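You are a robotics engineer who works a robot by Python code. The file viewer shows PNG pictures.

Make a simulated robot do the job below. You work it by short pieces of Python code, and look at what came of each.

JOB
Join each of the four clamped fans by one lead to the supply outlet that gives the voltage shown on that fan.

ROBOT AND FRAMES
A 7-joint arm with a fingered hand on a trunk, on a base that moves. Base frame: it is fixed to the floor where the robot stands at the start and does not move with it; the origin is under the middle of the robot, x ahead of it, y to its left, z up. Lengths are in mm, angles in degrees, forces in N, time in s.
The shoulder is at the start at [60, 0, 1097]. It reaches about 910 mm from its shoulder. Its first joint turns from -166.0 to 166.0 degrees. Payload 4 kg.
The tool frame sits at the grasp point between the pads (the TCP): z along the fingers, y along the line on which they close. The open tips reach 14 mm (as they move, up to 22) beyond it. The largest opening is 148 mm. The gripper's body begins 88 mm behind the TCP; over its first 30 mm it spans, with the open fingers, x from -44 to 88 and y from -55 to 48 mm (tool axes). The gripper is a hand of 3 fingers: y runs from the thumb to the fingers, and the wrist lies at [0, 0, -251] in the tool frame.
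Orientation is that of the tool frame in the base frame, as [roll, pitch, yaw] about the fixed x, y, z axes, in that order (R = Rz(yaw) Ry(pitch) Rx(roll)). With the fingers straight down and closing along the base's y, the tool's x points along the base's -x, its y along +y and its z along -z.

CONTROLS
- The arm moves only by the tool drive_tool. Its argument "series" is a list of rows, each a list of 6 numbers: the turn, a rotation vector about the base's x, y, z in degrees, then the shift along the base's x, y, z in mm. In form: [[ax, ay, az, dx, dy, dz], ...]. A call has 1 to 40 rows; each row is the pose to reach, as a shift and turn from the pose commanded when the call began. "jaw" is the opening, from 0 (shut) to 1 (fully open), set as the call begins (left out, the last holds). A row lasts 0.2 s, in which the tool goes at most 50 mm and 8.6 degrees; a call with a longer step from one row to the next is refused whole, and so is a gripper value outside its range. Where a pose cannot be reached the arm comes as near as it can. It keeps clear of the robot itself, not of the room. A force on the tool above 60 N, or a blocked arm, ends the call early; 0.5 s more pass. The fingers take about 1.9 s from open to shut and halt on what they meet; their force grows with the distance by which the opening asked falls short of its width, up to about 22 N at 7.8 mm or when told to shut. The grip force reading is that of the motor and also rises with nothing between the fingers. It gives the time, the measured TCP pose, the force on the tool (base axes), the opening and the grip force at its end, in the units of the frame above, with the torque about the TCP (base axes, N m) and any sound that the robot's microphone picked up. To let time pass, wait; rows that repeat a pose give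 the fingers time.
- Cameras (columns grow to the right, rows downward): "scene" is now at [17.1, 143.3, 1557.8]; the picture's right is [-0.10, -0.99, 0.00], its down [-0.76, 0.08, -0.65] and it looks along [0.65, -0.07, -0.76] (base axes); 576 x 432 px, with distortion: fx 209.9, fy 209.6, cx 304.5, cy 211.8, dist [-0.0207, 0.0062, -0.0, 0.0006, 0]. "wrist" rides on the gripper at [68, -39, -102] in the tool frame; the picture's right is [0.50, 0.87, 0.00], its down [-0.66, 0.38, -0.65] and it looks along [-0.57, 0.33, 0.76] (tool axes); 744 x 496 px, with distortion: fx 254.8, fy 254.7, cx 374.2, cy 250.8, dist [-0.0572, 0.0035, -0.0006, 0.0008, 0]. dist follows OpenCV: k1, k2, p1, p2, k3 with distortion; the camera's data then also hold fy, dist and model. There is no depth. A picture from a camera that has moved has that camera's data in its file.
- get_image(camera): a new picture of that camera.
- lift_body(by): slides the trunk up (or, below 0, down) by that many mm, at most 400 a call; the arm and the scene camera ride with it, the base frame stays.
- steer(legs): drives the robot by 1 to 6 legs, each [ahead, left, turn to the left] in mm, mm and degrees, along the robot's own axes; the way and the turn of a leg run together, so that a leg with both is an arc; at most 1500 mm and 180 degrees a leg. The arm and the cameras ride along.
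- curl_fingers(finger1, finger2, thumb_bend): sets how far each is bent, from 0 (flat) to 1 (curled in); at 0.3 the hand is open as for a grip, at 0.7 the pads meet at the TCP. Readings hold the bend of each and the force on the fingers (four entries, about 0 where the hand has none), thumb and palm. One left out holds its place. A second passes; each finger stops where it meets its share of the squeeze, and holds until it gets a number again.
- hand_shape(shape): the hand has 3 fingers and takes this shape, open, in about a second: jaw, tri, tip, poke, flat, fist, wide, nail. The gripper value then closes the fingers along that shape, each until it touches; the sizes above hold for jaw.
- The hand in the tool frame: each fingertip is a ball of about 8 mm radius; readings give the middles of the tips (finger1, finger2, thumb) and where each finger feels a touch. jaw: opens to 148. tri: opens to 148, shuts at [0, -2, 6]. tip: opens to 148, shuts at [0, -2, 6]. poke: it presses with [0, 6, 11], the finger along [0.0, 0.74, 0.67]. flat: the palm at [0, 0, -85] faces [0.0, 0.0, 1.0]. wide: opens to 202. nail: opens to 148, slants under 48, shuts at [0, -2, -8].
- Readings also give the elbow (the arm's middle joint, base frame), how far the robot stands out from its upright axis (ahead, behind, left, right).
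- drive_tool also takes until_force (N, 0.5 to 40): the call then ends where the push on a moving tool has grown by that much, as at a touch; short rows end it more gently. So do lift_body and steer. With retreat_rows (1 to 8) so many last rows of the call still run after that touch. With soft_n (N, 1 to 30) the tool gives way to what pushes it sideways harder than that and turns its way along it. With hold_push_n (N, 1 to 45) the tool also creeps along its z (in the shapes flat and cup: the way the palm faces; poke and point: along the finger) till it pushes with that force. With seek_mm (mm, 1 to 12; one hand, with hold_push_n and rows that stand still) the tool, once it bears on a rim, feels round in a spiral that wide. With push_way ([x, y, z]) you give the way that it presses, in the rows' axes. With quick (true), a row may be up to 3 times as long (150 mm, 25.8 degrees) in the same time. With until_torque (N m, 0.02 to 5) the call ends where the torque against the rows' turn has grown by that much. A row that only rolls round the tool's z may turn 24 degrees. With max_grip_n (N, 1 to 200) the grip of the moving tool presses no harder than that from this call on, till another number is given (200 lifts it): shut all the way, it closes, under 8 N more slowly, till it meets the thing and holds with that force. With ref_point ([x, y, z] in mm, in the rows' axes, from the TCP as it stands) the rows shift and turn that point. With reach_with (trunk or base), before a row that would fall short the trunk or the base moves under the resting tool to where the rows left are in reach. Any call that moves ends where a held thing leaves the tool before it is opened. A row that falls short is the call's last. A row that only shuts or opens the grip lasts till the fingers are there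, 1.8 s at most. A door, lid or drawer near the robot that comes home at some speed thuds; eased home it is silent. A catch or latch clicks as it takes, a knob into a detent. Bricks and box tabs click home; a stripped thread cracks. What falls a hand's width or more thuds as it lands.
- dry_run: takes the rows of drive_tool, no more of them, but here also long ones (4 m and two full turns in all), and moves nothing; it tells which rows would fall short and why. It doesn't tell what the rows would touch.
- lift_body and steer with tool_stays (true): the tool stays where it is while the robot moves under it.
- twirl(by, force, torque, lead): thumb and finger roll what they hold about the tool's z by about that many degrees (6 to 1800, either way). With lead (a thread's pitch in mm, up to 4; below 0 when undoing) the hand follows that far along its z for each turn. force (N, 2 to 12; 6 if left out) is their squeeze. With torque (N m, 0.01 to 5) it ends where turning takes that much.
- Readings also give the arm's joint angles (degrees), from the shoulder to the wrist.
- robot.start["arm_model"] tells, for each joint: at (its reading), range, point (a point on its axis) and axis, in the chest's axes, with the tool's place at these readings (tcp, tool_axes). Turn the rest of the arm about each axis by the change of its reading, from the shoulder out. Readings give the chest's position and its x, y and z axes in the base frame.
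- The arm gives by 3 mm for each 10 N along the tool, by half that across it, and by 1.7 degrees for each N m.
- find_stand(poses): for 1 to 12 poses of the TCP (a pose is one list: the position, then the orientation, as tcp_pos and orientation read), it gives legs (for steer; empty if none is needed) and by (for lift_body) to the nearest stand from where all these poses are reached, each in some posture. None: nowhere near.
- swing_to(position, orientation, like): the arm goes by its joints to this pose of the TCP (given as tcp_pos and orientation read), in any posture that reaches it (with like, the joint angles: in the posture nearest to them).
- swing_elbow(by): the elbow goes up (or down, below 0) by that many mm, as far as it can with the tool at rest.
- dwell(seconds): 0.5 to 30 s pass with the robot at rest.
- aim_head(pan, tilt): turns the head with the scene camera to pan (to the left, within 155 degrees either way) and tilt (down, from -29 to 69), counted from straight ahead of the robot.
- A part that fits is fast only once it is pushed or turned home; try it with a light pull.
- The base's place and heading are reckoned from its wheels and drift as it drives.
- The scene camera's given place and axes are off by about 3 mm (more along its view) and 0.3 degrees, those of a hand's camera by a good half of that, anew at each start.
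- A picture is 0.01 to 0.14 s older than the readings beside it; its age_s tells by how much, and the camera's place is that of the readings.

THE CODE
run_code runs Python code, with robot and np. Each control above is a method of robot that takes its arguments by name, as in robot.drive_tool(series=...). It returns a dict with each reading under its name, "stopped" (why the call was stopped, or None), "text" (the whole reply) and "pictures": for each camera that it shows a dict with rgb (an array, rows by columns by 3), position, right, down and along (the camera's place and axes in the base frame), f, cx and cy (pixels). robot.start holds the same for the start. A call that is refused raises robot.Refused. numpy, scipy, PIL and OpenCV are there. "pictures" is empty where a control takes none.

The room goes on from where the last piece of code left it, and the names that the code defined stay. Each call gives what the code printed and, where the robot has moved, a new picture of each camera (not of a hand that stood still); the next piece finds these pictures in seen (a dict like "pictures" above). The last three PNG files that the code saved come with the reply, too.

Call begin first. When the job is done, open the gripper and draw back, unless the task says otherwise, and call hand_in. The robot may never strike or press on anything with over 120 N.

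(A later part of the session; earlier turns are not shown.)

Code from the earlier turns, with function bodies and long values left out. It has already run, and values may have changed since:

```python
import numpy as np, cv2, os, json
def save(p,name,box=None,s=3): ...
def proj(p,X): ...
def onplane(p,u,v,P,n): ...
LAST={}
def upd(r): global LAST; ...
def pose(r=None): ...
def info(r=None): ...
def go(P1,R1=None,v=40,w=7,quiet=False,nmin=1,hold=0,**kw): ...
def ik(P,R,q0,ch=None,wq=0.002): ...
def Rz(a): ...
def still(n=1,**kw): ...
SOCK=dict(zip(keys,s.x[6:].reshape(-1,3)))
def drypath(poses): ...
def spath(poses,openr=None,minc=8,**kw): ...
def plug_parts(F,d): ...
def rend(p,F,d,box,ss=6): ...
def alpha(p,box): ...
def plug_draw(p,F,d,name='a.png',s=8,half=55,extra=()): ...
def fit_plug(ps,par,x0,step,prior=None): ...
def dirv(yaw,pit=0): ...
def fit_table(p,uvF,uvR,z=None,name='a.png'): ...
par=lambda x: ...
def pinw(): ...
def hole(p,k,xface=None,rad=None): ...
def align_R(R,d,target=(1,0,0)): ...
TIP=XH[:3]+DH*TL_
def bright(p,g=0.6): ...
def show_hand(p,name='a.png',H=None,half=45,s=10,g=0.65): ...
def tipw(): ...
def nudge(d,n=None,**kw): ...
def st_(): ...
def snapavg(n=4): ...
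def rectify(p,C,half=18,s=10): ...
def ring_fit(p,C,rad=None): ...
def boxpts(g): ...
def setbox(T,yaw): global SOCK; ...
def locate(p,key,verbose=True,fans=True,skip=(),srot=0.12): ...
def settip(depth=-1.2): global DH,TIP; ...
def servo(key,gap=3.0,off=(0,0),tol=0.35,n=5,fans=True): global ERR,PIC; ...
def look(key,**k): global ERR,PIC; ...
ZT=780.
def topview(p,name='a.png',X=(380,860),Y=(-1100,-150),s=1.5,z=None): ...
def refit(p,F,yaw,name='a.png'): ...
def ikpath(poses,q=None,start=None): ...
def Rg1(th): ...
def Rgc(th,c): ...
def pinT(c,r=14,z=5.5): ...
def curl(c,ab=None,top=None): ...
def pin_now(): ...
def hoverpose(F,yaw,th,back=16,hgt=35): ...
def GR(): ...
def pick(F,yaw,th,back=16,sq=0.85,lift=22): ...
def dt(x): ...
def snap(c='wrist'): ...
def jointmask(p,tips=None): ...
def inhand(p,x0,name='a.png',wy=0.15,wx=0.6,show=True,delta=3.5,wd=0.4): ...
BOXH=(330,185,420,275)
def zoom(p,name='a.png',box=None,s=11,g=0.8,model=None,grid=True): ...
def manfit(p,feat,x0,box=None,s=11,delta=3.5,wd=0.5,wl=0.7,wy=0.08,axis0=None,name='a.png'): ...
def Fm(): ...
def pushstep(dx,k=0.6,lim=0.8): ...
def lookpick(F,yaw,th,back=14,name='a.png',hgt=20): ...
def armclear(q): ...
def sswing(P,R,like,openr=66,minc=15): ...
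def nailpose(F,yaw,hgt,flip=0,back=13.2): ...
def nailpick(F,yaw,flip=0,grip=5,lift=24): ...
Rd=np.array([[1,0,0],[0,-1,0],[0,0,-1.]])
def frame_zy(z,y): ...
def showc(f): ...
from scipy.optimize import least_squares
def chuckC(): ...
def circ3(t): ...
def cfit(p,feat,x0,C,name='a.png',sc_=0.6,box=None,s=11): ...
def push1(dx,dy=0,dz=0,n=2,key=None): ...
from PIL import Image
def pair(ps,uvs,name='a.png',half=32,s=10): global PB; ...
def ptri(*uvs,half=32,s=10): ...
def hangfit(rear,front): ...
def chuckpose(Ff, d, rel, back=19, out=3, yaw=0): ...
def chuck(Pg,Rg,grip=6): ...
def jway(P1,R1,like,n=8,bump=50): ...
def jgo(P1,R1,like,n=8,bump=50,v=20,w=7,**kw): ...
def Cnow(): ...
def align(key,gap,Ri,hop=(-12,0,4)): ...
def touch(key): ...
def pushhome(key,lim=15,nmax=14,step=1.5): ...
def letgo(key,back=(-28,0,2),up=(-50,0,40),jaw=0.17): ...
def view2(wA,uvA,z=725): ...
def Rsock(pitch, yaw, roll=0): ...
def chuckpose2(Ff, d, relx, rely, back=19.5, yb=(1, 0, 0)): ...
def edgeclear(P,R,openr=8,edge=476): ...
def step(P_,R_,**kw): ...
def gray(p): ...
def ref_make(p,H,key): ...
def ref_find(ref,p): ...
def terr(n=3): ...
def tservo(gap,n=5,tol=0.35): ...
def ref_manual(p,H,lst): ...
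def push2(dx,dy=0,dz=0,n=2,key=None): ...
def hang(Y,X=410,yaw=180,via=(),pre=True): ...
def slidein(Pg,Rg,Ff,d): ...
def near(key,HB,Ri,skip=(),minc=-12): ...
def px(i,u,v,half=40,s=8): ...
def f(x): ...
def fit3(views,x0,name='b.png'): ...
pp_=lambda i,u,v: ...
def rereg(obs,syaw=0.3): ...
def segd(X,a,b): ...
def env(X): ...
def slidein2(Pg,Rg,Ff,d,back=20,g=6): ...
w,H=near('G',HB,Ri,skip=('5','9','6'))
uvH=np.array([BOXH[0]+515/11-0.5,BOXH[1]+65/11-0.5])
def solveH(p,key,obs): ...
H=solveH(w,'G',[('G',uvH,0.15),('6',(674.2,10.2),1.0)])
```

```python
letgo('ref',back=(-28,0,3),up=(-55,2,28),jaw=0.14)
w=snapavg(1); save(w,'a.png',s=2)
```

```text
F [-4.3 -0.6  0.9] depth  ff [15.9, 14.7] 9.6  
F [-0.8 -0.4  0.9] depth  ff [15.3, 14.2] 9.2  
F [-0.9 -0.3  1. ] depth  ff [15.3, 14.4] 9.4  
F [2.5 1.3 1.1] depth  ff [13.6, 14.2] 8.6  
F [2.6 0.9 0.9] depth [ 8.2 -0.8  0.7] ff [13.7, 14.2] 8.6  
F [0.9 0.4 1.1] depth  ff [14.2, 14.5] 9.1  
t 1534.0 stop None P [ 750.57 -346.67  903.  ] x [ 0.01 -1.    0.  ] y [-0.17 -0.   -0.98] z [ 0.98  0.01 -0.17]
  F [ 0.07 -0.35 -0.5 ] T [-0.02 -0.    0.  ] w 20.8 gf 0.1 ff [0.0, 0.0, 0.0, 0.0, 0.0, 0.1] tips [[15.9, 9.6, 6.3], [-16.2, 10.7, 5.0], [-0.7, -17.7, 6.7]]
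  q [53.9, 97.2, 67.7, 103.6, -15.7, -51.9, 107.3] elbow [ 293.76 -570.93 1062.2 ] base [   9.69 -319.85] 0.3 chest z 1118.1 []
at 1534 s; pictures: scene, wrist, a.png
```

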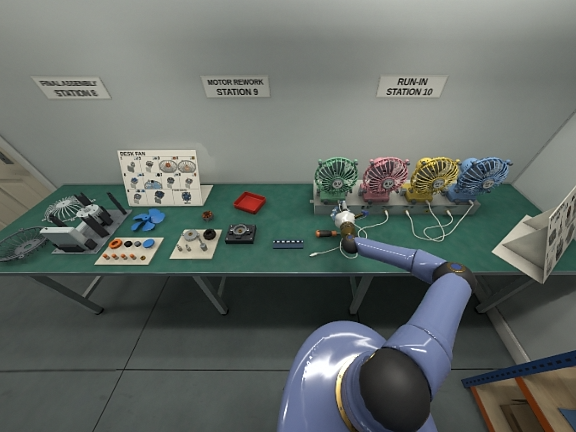

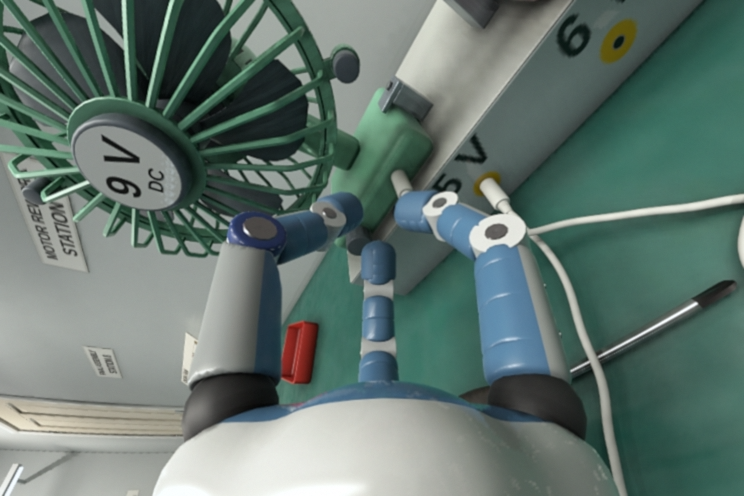

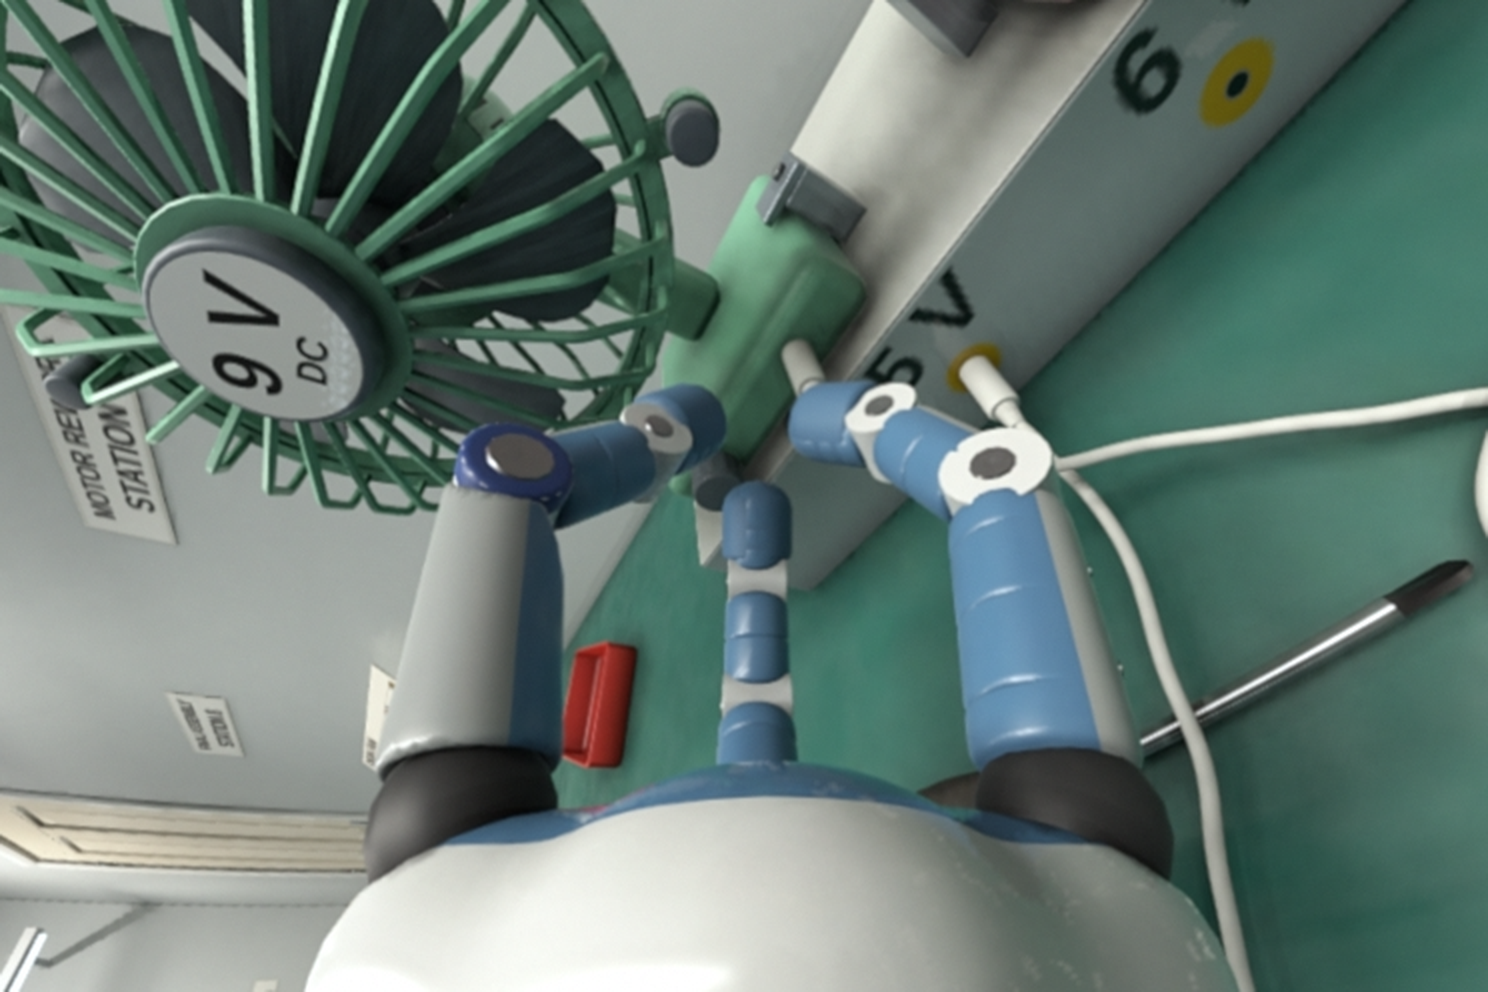

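```python
P,R=pose()
spath([(np.array([640,-360,960.]),R)],v=12,quiet=True)
ims=[]
for i in range(3):
    upd(robot.dwell(seconds=0.6)); w=snap(); ims.append(w['rgb'][40:300,80:380])
Image.fromarray(np.hstack(ims)).resize((1800,520),Image.BICUBIC).save('a.png')
ims=[]
for i in range(3):
    upd(robot.dwell(seconds=0.6)); s_1=snap('scene'); ims.append(s_1['rgb'][150:215,305:520])
Image.fromarray(np.vstack(ims)).resize((215*6,195*6),Image.BICUBIC).save('b.png')
print(LAST['text'][:600])
```

```text
clear {'guard': 39.4}
time_s: 1540.2
tcp_pos: [729.9, -80.2, 961.0]
orientation: [-99.8, 0.0, -66.3]
wrist_force: [0.0, -0.4, 0.3]
mean force: [-0.06, -0.26, -0.07]
wrist_torque: [-0.02, -0.03, 0.01]
grip_width: 20.8
grip_force: 0.0
shape: tip
bend: [0.64, 0.64, 0.64]
finger forces: [0.0, 0.0, 0.0, 0.0, 0.1, 0.0]
fingertips: [[15.9, 9.6, 6.3], [-16.2, 10.7, 5.0], [-0.7, -17.7, 6.7]]
joint angles: [68.7, 90.0, 67.8, 130.3, -12.4, -61.8, 103.8]
elbow: [450.1, -484.9, 1106.7]
trunk travel left (down, up): [-555.0, 35.0]
robot x, y, heading: [134.4, -290.4, 23.4]
stands out: [648.0, 346.0, 329.0, 373.0]
chest position:
at 1540 s; pictures: scene, wrist, a.png, b.png
```

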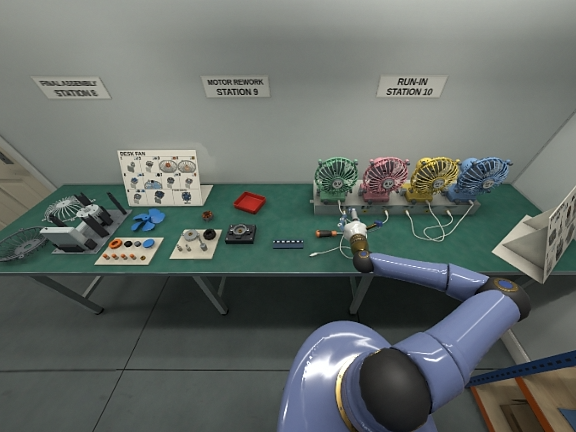

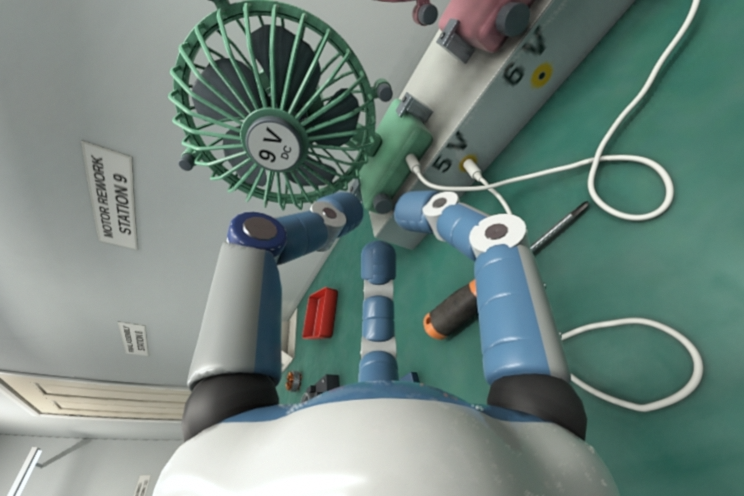

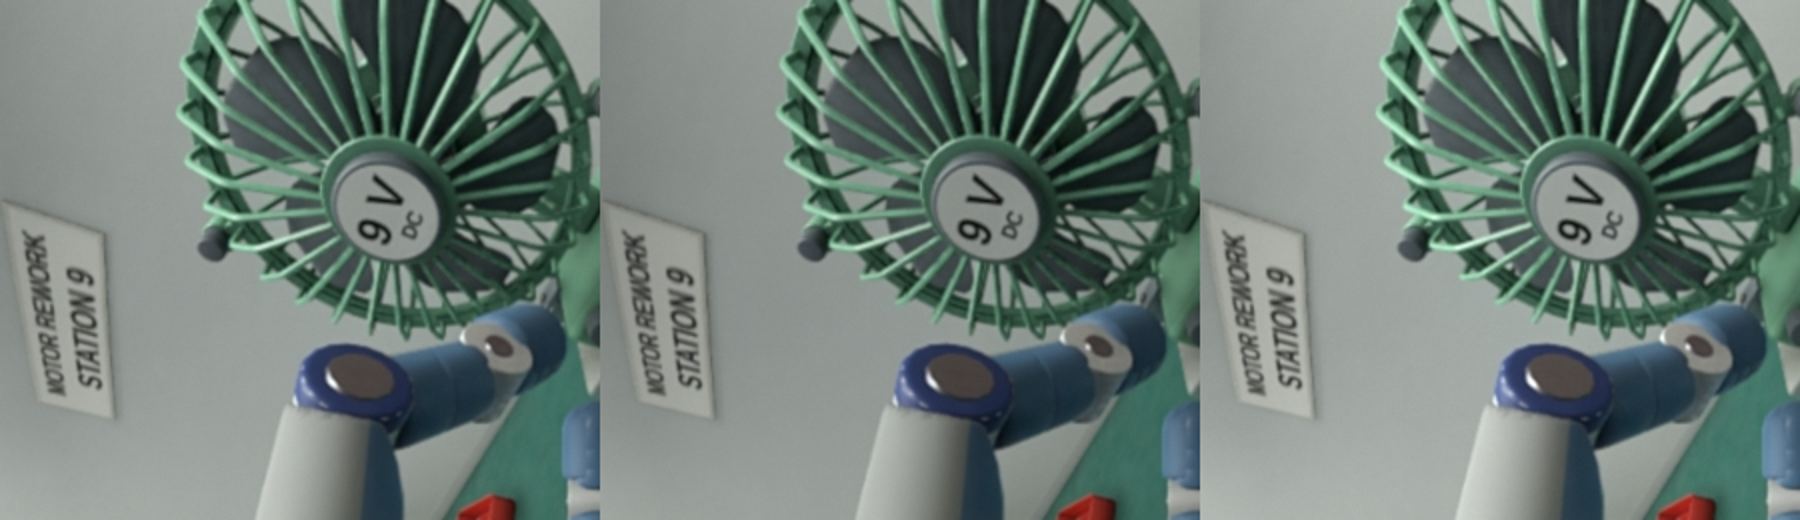

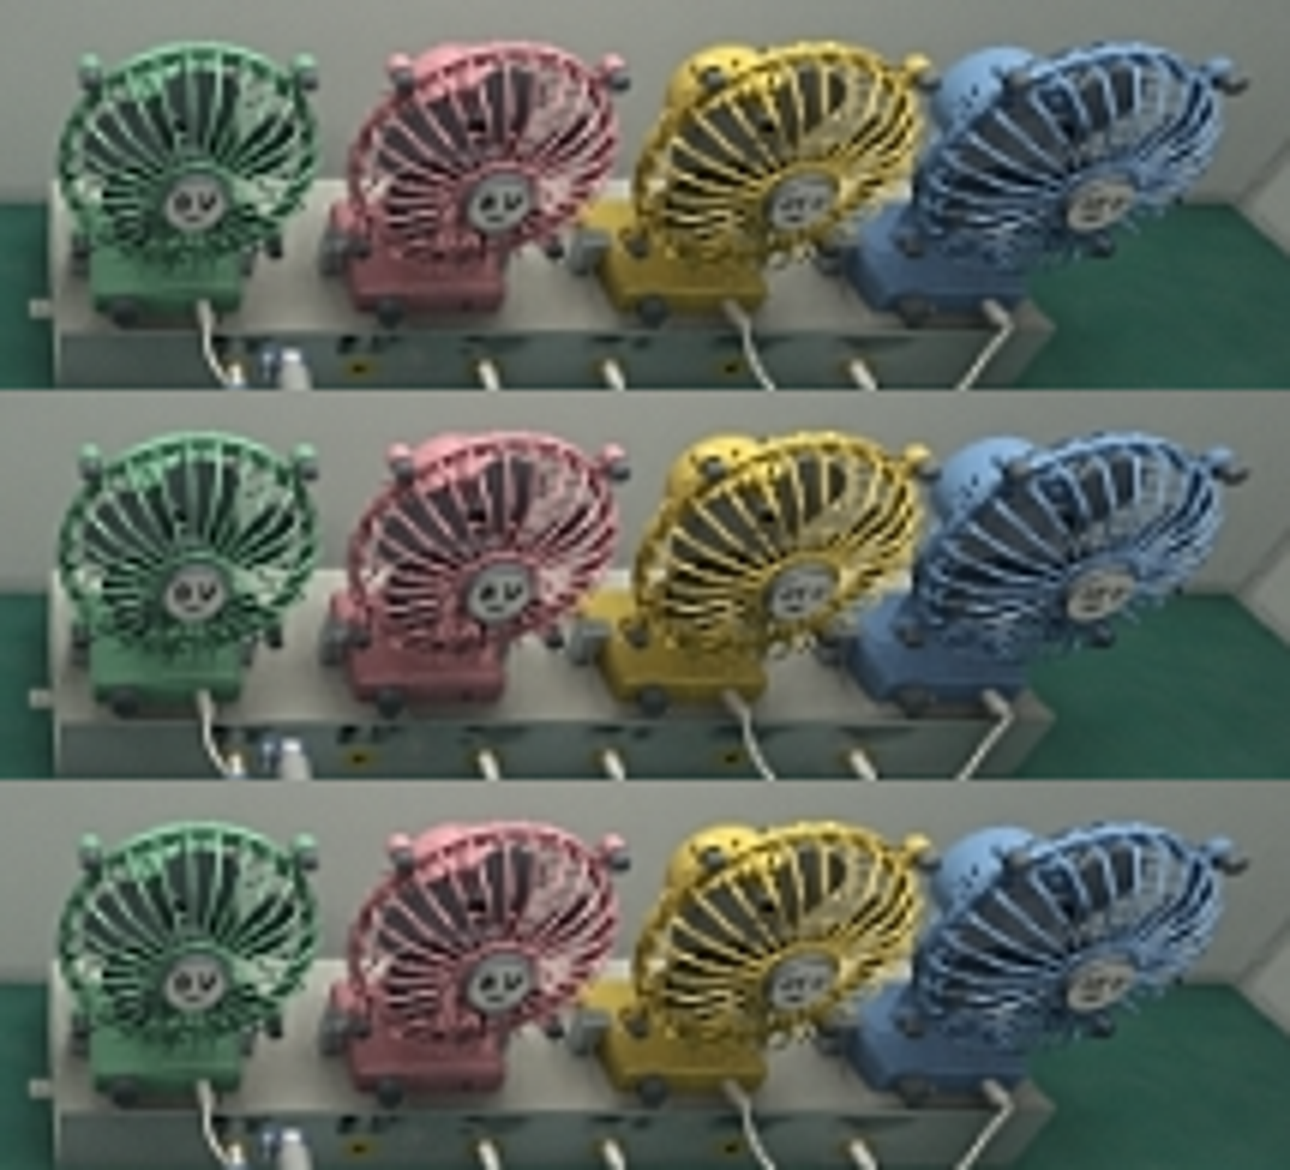

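```python
a=[im.astype(float) for im in ims]
for nm,(c0,c1) in dict(G=(10,55),P=(58,103),Y=(106,150),B=(153,205)).items():
    print(nm,[round(float(np.abs(a[0][8:45,c0:c1]-a[i][8:45,c0:c1]).mean()),1) for i in (1,2)])
jgo(np.array([520,-290,960.]),Rz(100)@Rd,[45,35,45,122,-45,41,10],8,20,v=25,w=8)
upd(robot.hand_shape(shape='nail')); still(3,jaw=0.5,max_grip_n=200)
F=np.array([560,-194,ZT+6.]); yaw=112
P_,R_=nailpose(F,yaw,62,0)
spath([(P_+[0,0,40],R_),(P_,R_)],v=20,w=7,quiet=True); upd(robot.dwell(seconds=0.5)); info()
w=snapavg(2); uF=proj(w,F); uR=proj(w,F-26*dirv(yaw)); print(uF,uR)
topview(w,'b.png',X=(480,700),Y=(-350,-80),s=4,z=ZT+6)
```

```text
G [1.0, 1.1]
P [1.2, 1.3]
Y [1.0, 1.1]
B [1.0, 1.0]
clear {}
q [51.3, 60.3, 59.6, 118.3, -32.3, -3.2, 74.2] 
clear {}
q [43.6, 47.4, 67.4, 105.5, -49.6, 63.0, 33.0] 
clear {'bench': 48.5, 'driver': 56.7}
t 1552.9 stop None P [ 570.52 -204.21  841.8 ] x [-0.38  0.93  0.  ] y [0.93 0.38 0.  ] z [-0.  0. -1.]
  F [ 0.68 -0.94 -0.3 ] T [-0.04 -0.05 -0.01] w 72.4 gf 0.0 ff [0.1, 0.0, 0.0, 0.1, 0.0, 0.0] tips [[39.8, 22.5, 5.7], [-39.4, 21.7, 6.3], [-0.3, -45.2, 6.0]]
  q [23.1, 65.4, 57.1, 91.6, -62.1, 59.5, 31.4] elbow [ 373.35 -417.45 1241.2 ] base [   9.69 -319.85] 0.3 chest z 1117.9 []
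[378.9 164.5] [360.   195.51]
at 1553 s; pictures: scene, wrist, b.png
```

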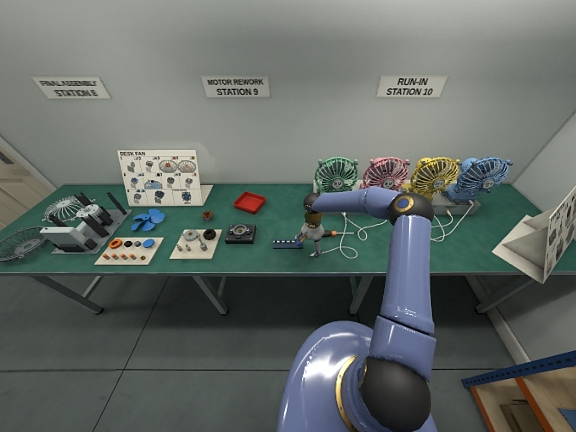

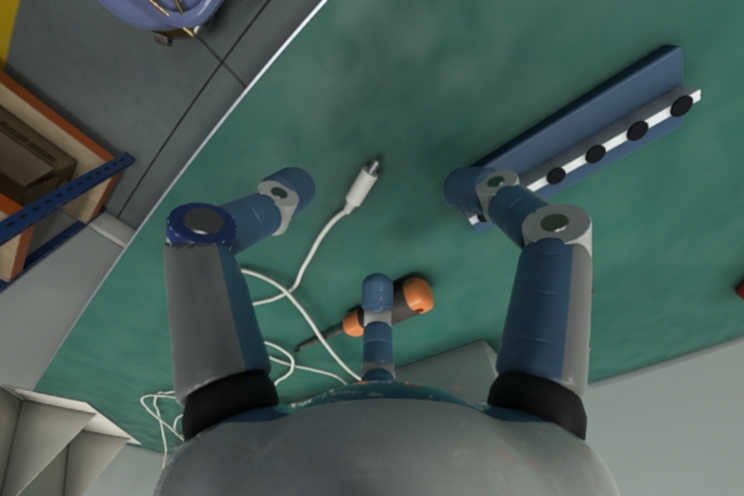

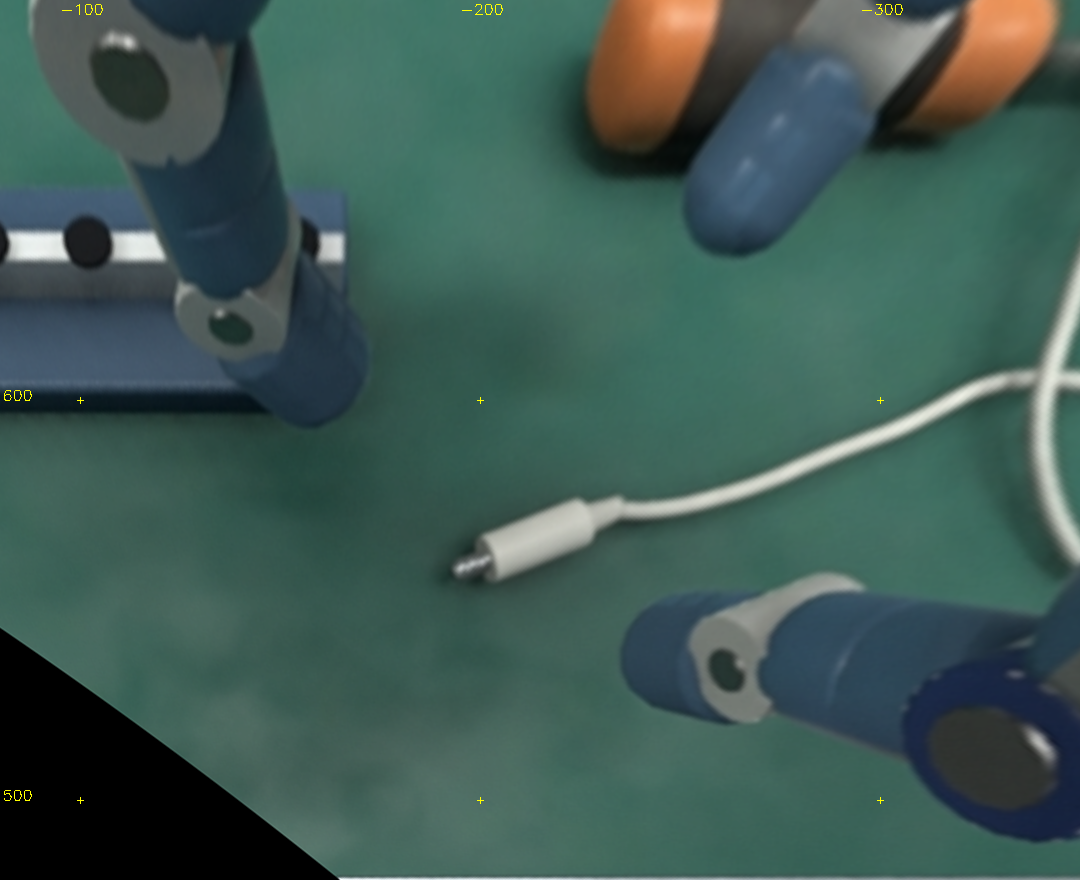

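```python
F,yaw=fit_table(w,(369,174),(353,202))
P_,R_=nailpose(F,yaw,26); go(P_,R_,v=8,jaw=0.28,quiet=True); upd(robot.dwell(seconds=0.5))
w=snapavg(2); F,yaw=refit(w,F,yaw)
nailpick(F,yaw,grip=6,lift=28)
w=snapavg(2); zoom(w,'b.png')
Ri=Rsock(9,0)
for like in ([61,85,60,105,-15,-55,112],[30,60,20,100,145,50,0]):
    for g in (-9,150):
        q,e,pp=ik(SOCK['P']+np.array([-g,0,0])-Ri@np.array([0,-2,34.]),Ri,np.array(like,float)); print(q.round(),round(e,1),pp[3].round(),armclear(q)[0])
```

```text
plug [ 560.41 -201.66  111.  ] rms 0.176
plug [ 561.11 -201.94  111.15] 0.163
t 1559.3 stop stopped in row 13: the force on the tool changed by as much as was asked; the commanded pose now lies on the row's line, as far along as the tool got P [ 570.64 -212.09  778.6 ] x [-0.36  0.93 -0.  ] y [ 0.93  0.36 -0.  ] z [-0. -0. -1.]
  F [ 0.95 -0.08  0.7 ] T [ 0.02 -0.01 -0.01] w 25.3 gf 0.1 ff [0.2, 0.4, 0.0, 0.0, 0.5, 0.0] tips [[18.8, 10.1, -8.3], [-18.0, 9.6, -8.2], [-0.4, -21.3, -7.8]]
  q [21.3, 71.2, 52.0, 89.8, -66.6, 54.5, 33.4] elbow [ 386.22 -413.8  1204.1 ] base [   9.69 -319.85] 0.3 chest z 1118.2 [('touch', [None, [-17.2, 10.3, 0.2], [-0.1, -21.1, -1.7]])]
down [ 570.64 -212.09  778.6 ] [0.2, 0.4, 0.0, 0.0, 0.5, 0.0]
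t 1561.4 stop None P [ 569.74 -211.16  778.5 ] x [-0.36  0.93 -0.  ] y [ 0.93  0.36 -0.  ] z [-0. -0. -1.]
  F [-0.13 -0.81  3.8 ] T [-0.    0.02 -0.02] w 16.3 gf 6.7 ff [1.9, 4.8, 0.1, 0.0, 6.7, 0.0] tips [[10.6, 6.8, -10.5], [-12.3, 7.7, -9.1], [0.1, -15.5, -8.9]]
  q [21.3, 71.2, 51.8, 89.9, -66.6, 54.3, 33.5] elbow [ 386.22 -413.8  1204.1 ] base [   9.69 -319.85] 0.3 chest z 1118.3 [('touch', [[11.4, 1.3, -8.9], [-9.6, 2.8, -7.8], [0.5, -12.3, -6.0]])]
t 1562.6 stop None P [ 569.46 -213.33  807.  ] x [-0.36  0.93 -0.  ] y [ 0.93  0.36 -0.  ] z [-0. -0. -1.]
  F [ 0.39  0.16 -0.5 ] T [0.01 0.01 0.02] w 16.3 gf 4.2 ff [1.2, 3.2, 0.0, 0.0, 3.8, 0.0] tips [[12.0, 6.7, -9.3], [-12.9, 7.5, -9.0], [0.1, -15.5, -8.9]]
  q [22.3, 68.0, 53.5, 91.2, -64.1, 56.0, 32.6] elbow [ 379.17 -416.56 1227.1 ] base [   9.69 -319.85] 0.3 chest z 1118.2 [('touch', [[12.3, 0.5, -7.9], [-8.8, 2.3, -8.1], [0.6, -9.9, -7.8]])]
[ 64. 111.  84.  70. -40.  -9. 114.] 0.0 [ 243. -587.  995.] {}
[ 88.  97.  62. 105. -48. -27. 129.] 0.0 [ 118. -652. 1058.] {}
[ 36.  78.  15.  70. 138.  46.  10.] 0.0 [ 349. -514. 1156.] {}
[ 47.  66.  11. 105. 137.  68.  -1.] 0.0 [ 297. -553. 1222.] {}
at 1563 s; pictures: scene, wrist, a.png, b.png
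```

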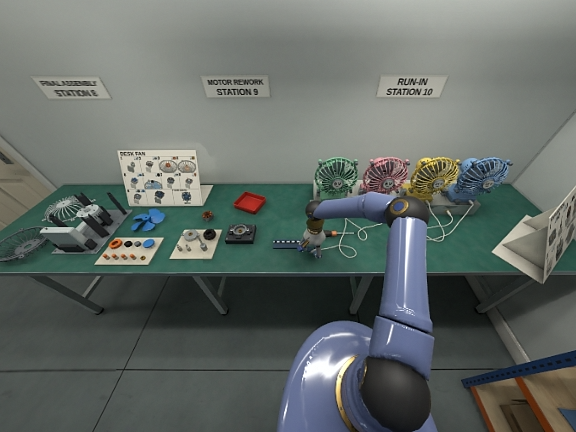

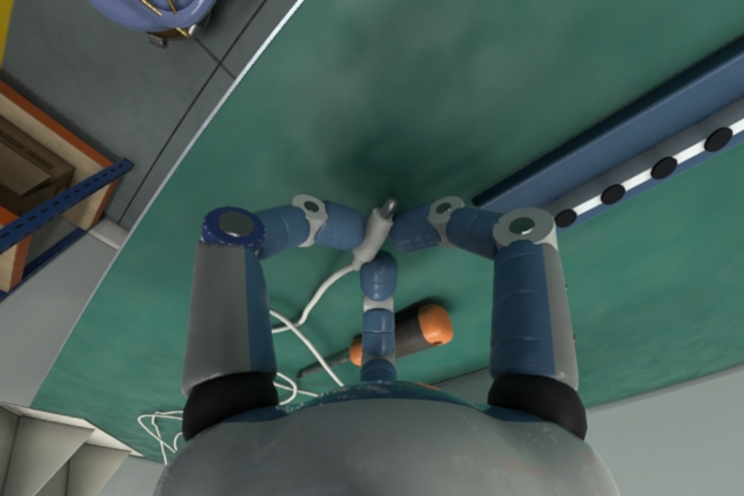

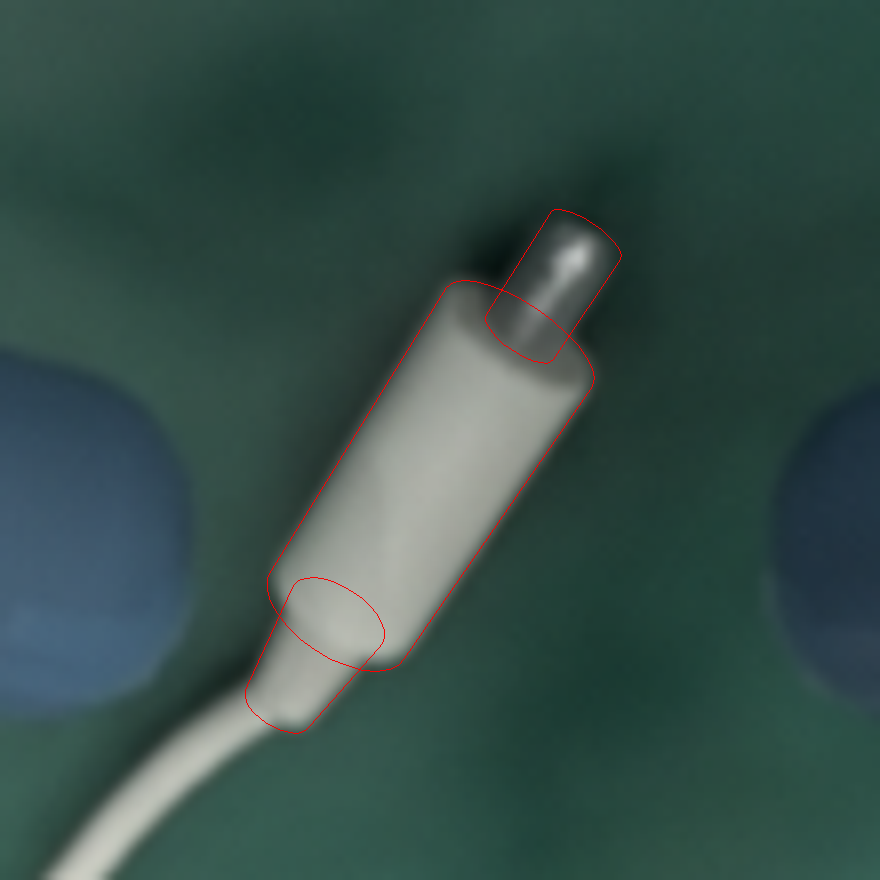

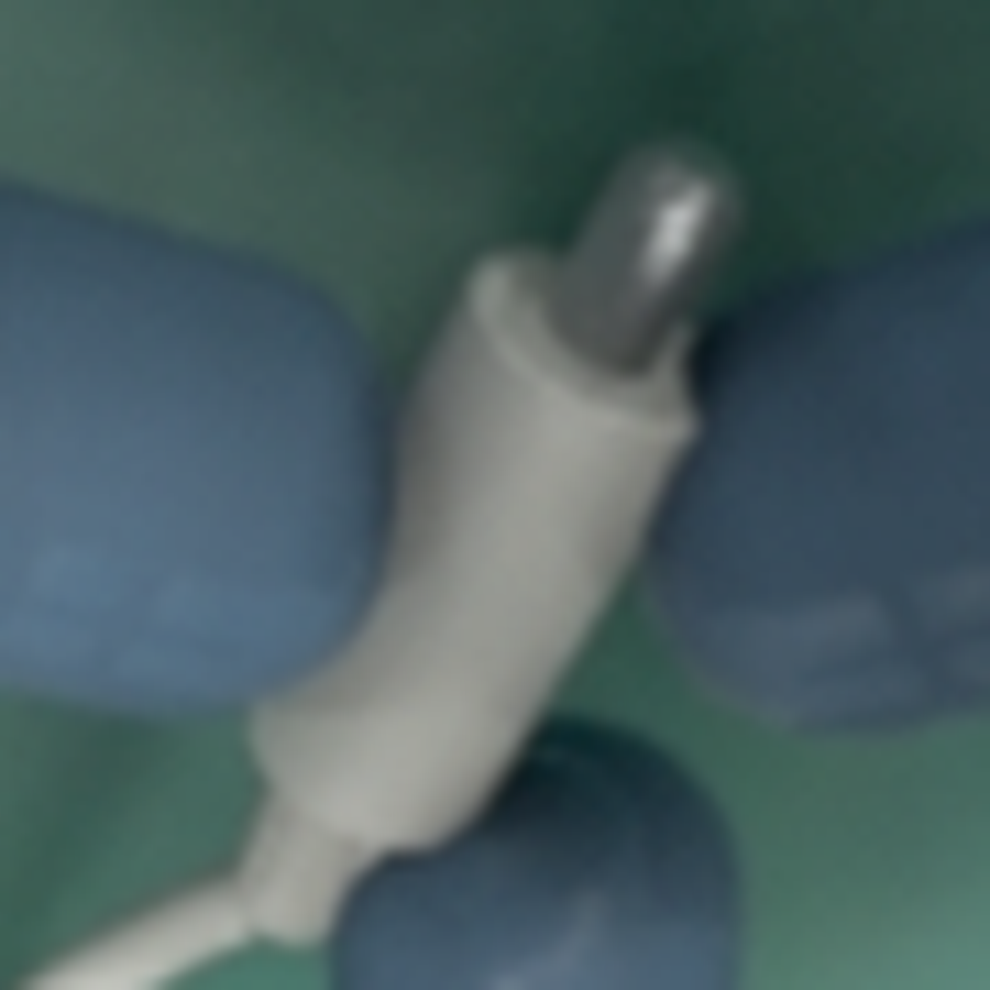

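```python
spath([(np.array([520,-260,822.]),Rz(145)@Rd)],v=8,w=5,minc=3,quiet=True)
wA=hang(-345,X=405,yaw=180)
upd(robot.dwell(seconds=1.5)); wA=snapavg(3)
save(wA,'a.png',s=2)
sc=snap('scene'); save(sc,'b.png',box=(270,180,430,320),s=6)
```

```text
clear {'bench': 15.3}
clear {'bench': 12.5}
t 1570.2 stop None P [ 404.9  -344.26  770.4 ] x [-1.  0. -0.] y [ 0.  1. -0.] z [ 0. -0. -1.]
  F [-0.03  0.45 -0.3 ] T [0.02 0.02 0.01] w 16.1 gf 4.7 ff [1.2, 2.8, 0.0, 0.1, 3.7, 0.1] tips [[13.1, 6.5, -8.2], [-12.9, 7.5, -9.0], [0.1, -15.5, -8.9]]
  q [51.5, 64.1, 53.0, 129.5, -90.8, 46.1, -20.4] elbow [ 286.3  -549.92 1248.6 ] base [   9.69 -319.85] 0.3 chest z 1119.9 [('touch', [[11.4, -0.1, -7.7], [-9.2, 2.6, -7.8], [1.1, -10.0, -6.6]])]
at 1578 s; pictures: scene, wrist, a.png, b.png
```

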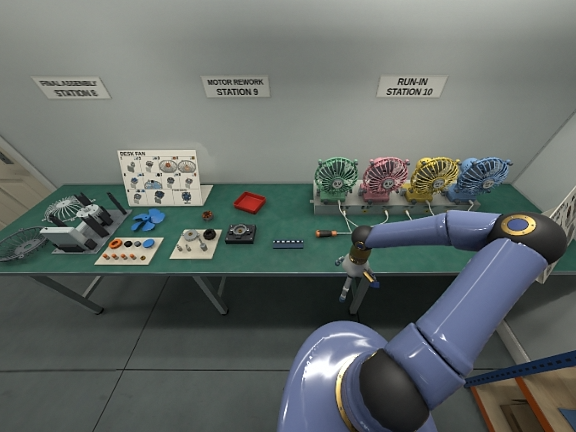

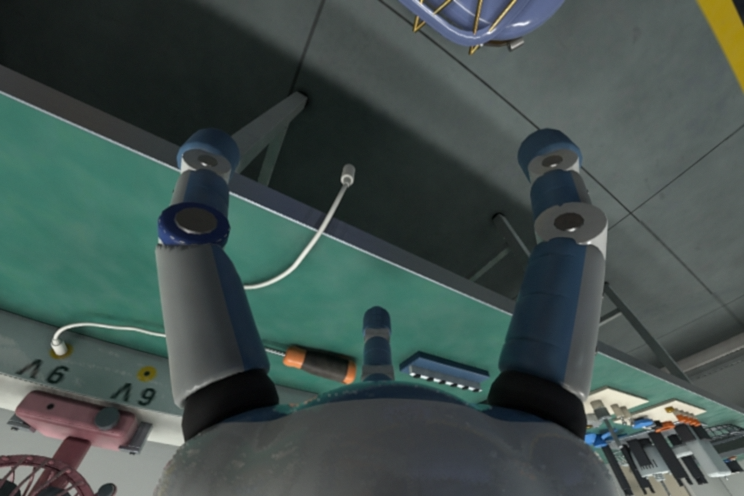

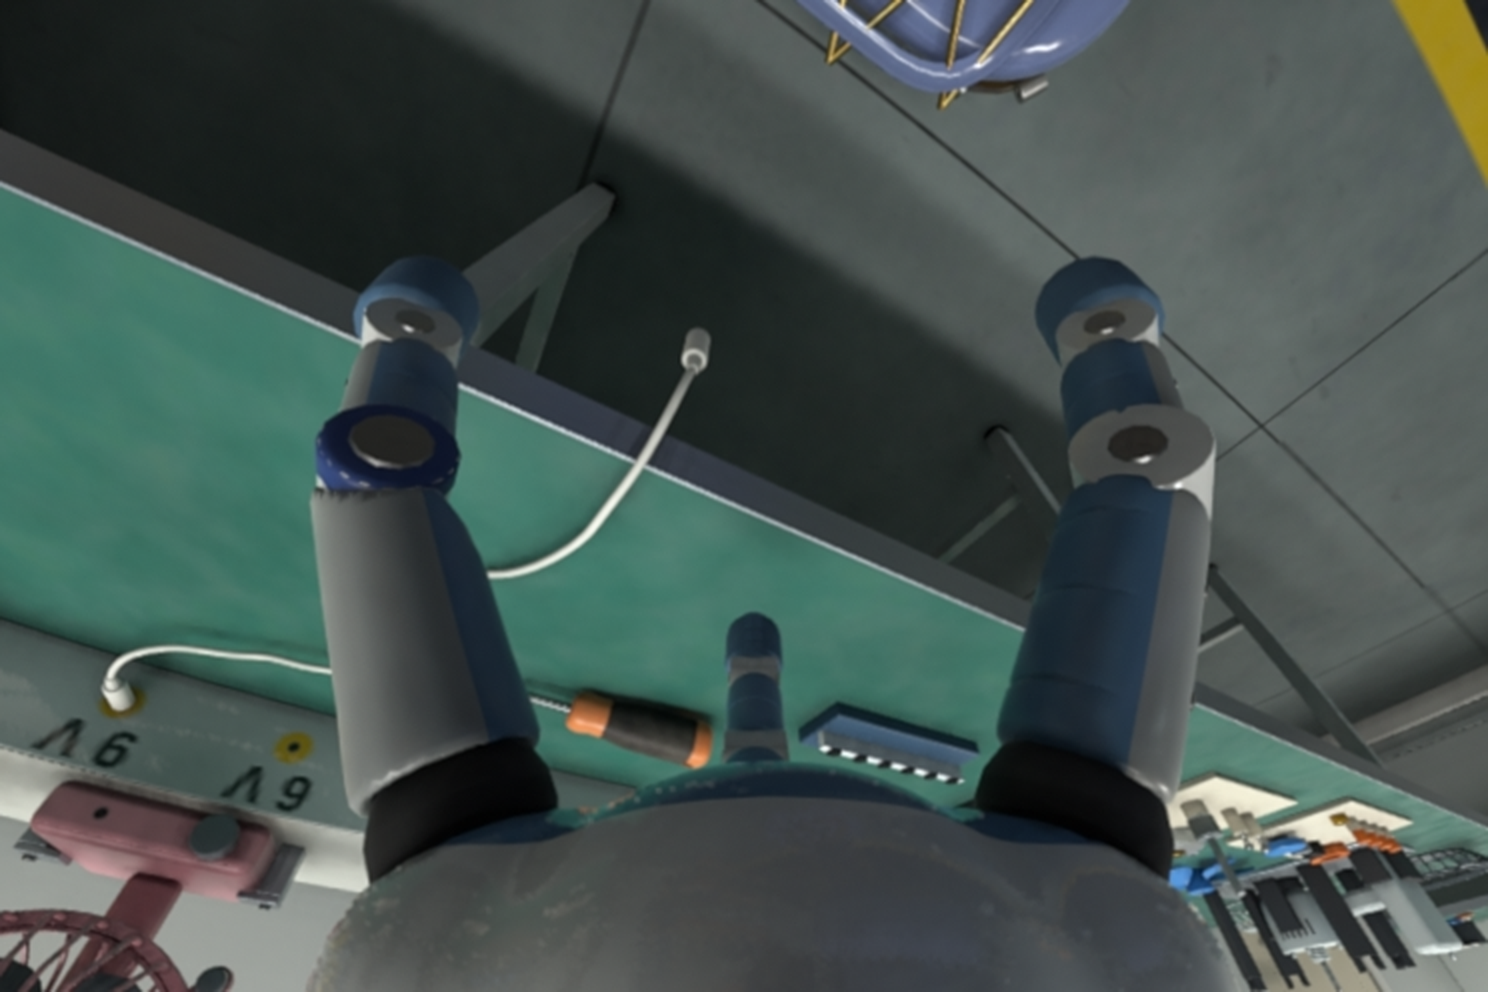

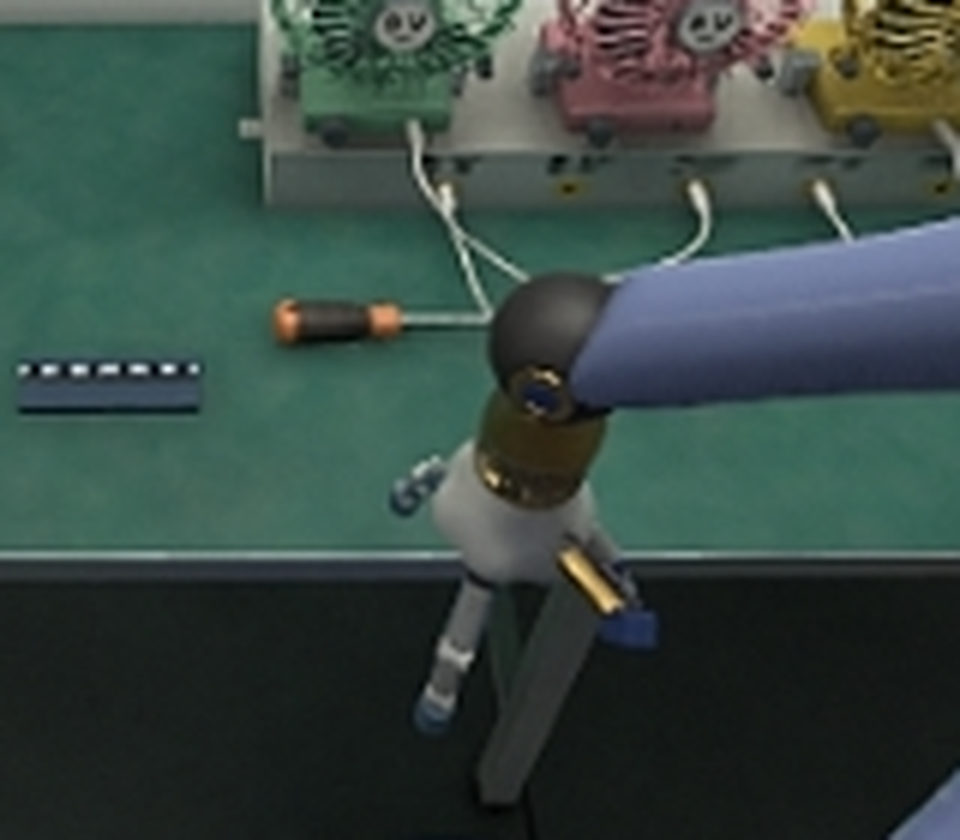

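```python
wB=view2(wA,(347,176),z=718); info()
```

```text
clear {'bench': 31.8}
t 1583.9 stop None P [ 414.26 -349.34  816.2 ] x [-0.  1.  0.] y [ 1. -0.  0.] z [ 0.  0. -1.]
  F [-0.54  0.01  0.  ] T [-0.01  0.    0.  ] w 74.4 gf 0.0 ff [0.0, 0.1, 0.0, 0.0, 0.0, 0.1] tips [[38.9, 22.3, 5.6], [-38.2, 22.5, 5.8], [-0.1, -44.9, 5.8]]
  q [48.2, 50.7, 49.8, 129.4, -73.9, 37.9, 58.5] elbow [ 274.42 -510.49 1313.7 ] base [   9.69 -319.85] 0.3 chest z 1120.2 []
at 1584 s; pictures: scene, wrist, a.png
```

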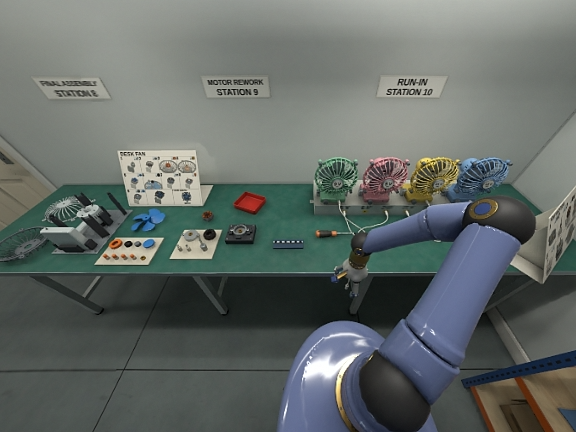

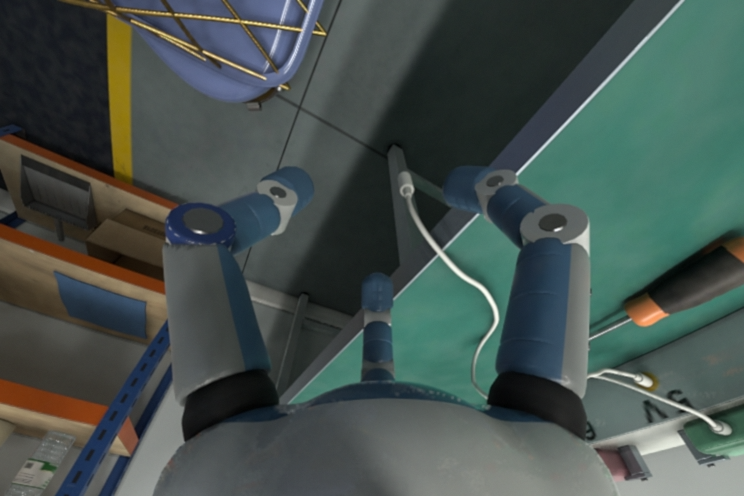

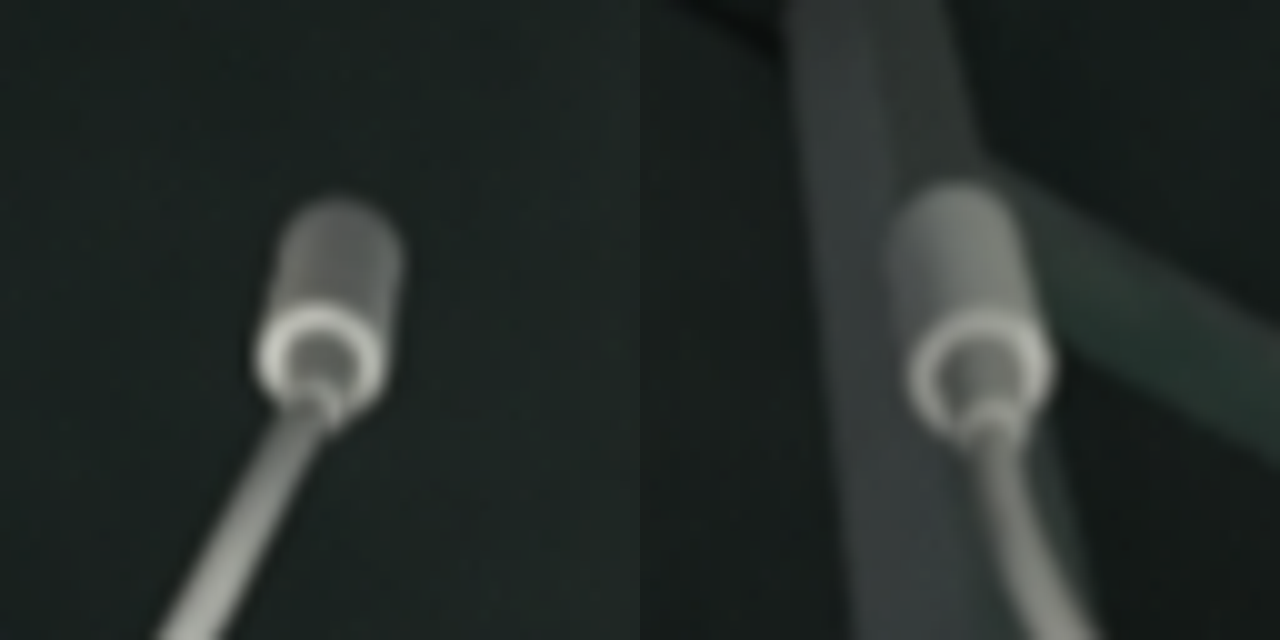

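```python
Ff,d=hangfit([(321,360),(981,374)],[(341,254),(951,243)])
plug_draw(wB,Ff,d,'b.png')
for ry in (18,22,26):
    Pg,Rg=chuckpose2(Ff,d,1,ry,back=20); print(ry,Pg.round(1),Rg[:,2].round(2),edgeclear(Pg,Rg),edgeclear(Pg,Rg,14))
    WW=[(np.array([Pg[0]-30,Pg[1],800]),Rg),(Pg+np.array([-25,0,0]),Rg),(Pg,Rg)]
    print(drypath(WW)); ikpath(WW)
```

```text
rear [ 447.42 -354.69  725.96] [0.06 0.06] [0. 0.] L 25.820105945633674 d [-0.  0. -1.] ang 0.28018604871448943
18 [ 446.  -354.6  725. ] [ 0.3  -0.02 -0.95] (8.0, array([ 37.,  21., -23.,   9.])) (5.6, array([-38.,  22., -13.,   8.]))
every row is in reach
[ 416.   -354.59  800.  ] [  61.   64.   57.  142. -122.   49.   92.] 0.0 elbow [ 248. -578. 1253.]
[ 421.   -354.59  724.99] [  58.   77.   48.  136. -135.   52.   95.] 0.0 elbow [ 272. -588. 1174.]
[ 446.   -354.59  724.99] [  56.   76.   49.  131. -131.   50.   92.] 0.0 elbow [ 282. -580. 1177.]
22 [ 445.6 -354.6  724.9] [ 0.37 -0.02 -0.93] (9.6, array([-34.,  19., -13.,   8.])) (7.1, array([ 38.,  22., -13.,   8.]))
every row is in reach
[ 415.63 -354.59  800.  ] [  64.   68.   58.  145. -130.   54.   95.] 0.0 elbow [ 237. -596. 1229.]
[ 420.63 -354.59  724.88] [  61.   81.   49.  138. -143.   57.   96.] 0.0 elbow [ 257. -602. 1151.]
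[ 445.63 -354.59  724.88] [  59.   80.   50.  134. -139.   54.   94.] 0.0 elbow [ 268. -595. 1155.]
26 [ 445.3 -354.6  724.7] [ 0.43 -0.02 -0.9 ] (11.1, array([ 34.,  19., -13.,   8.])) (8.7, array([ 38.,  22., -13.,   8.]))
every row is in reach
[ 415.27 -354.59  800.  ] [  76.   88.   66.  147. -135.   71.   81.] 1.5 elbow [ 188. -639. 1116.]
[ 420.27 -354.59  724.74] [  74.   97.   55.  140. -149.   69.   82.] 0.0 elbow [ 192. -632. 1061.]
[ 445.27 -354.59  724.74] [  71.   96.   57.  136. -146.   67.   80.] 0.0 elbow [ 206. -627. 1063.]
at 1584 s; pictures: scene, wrist, b.png
```

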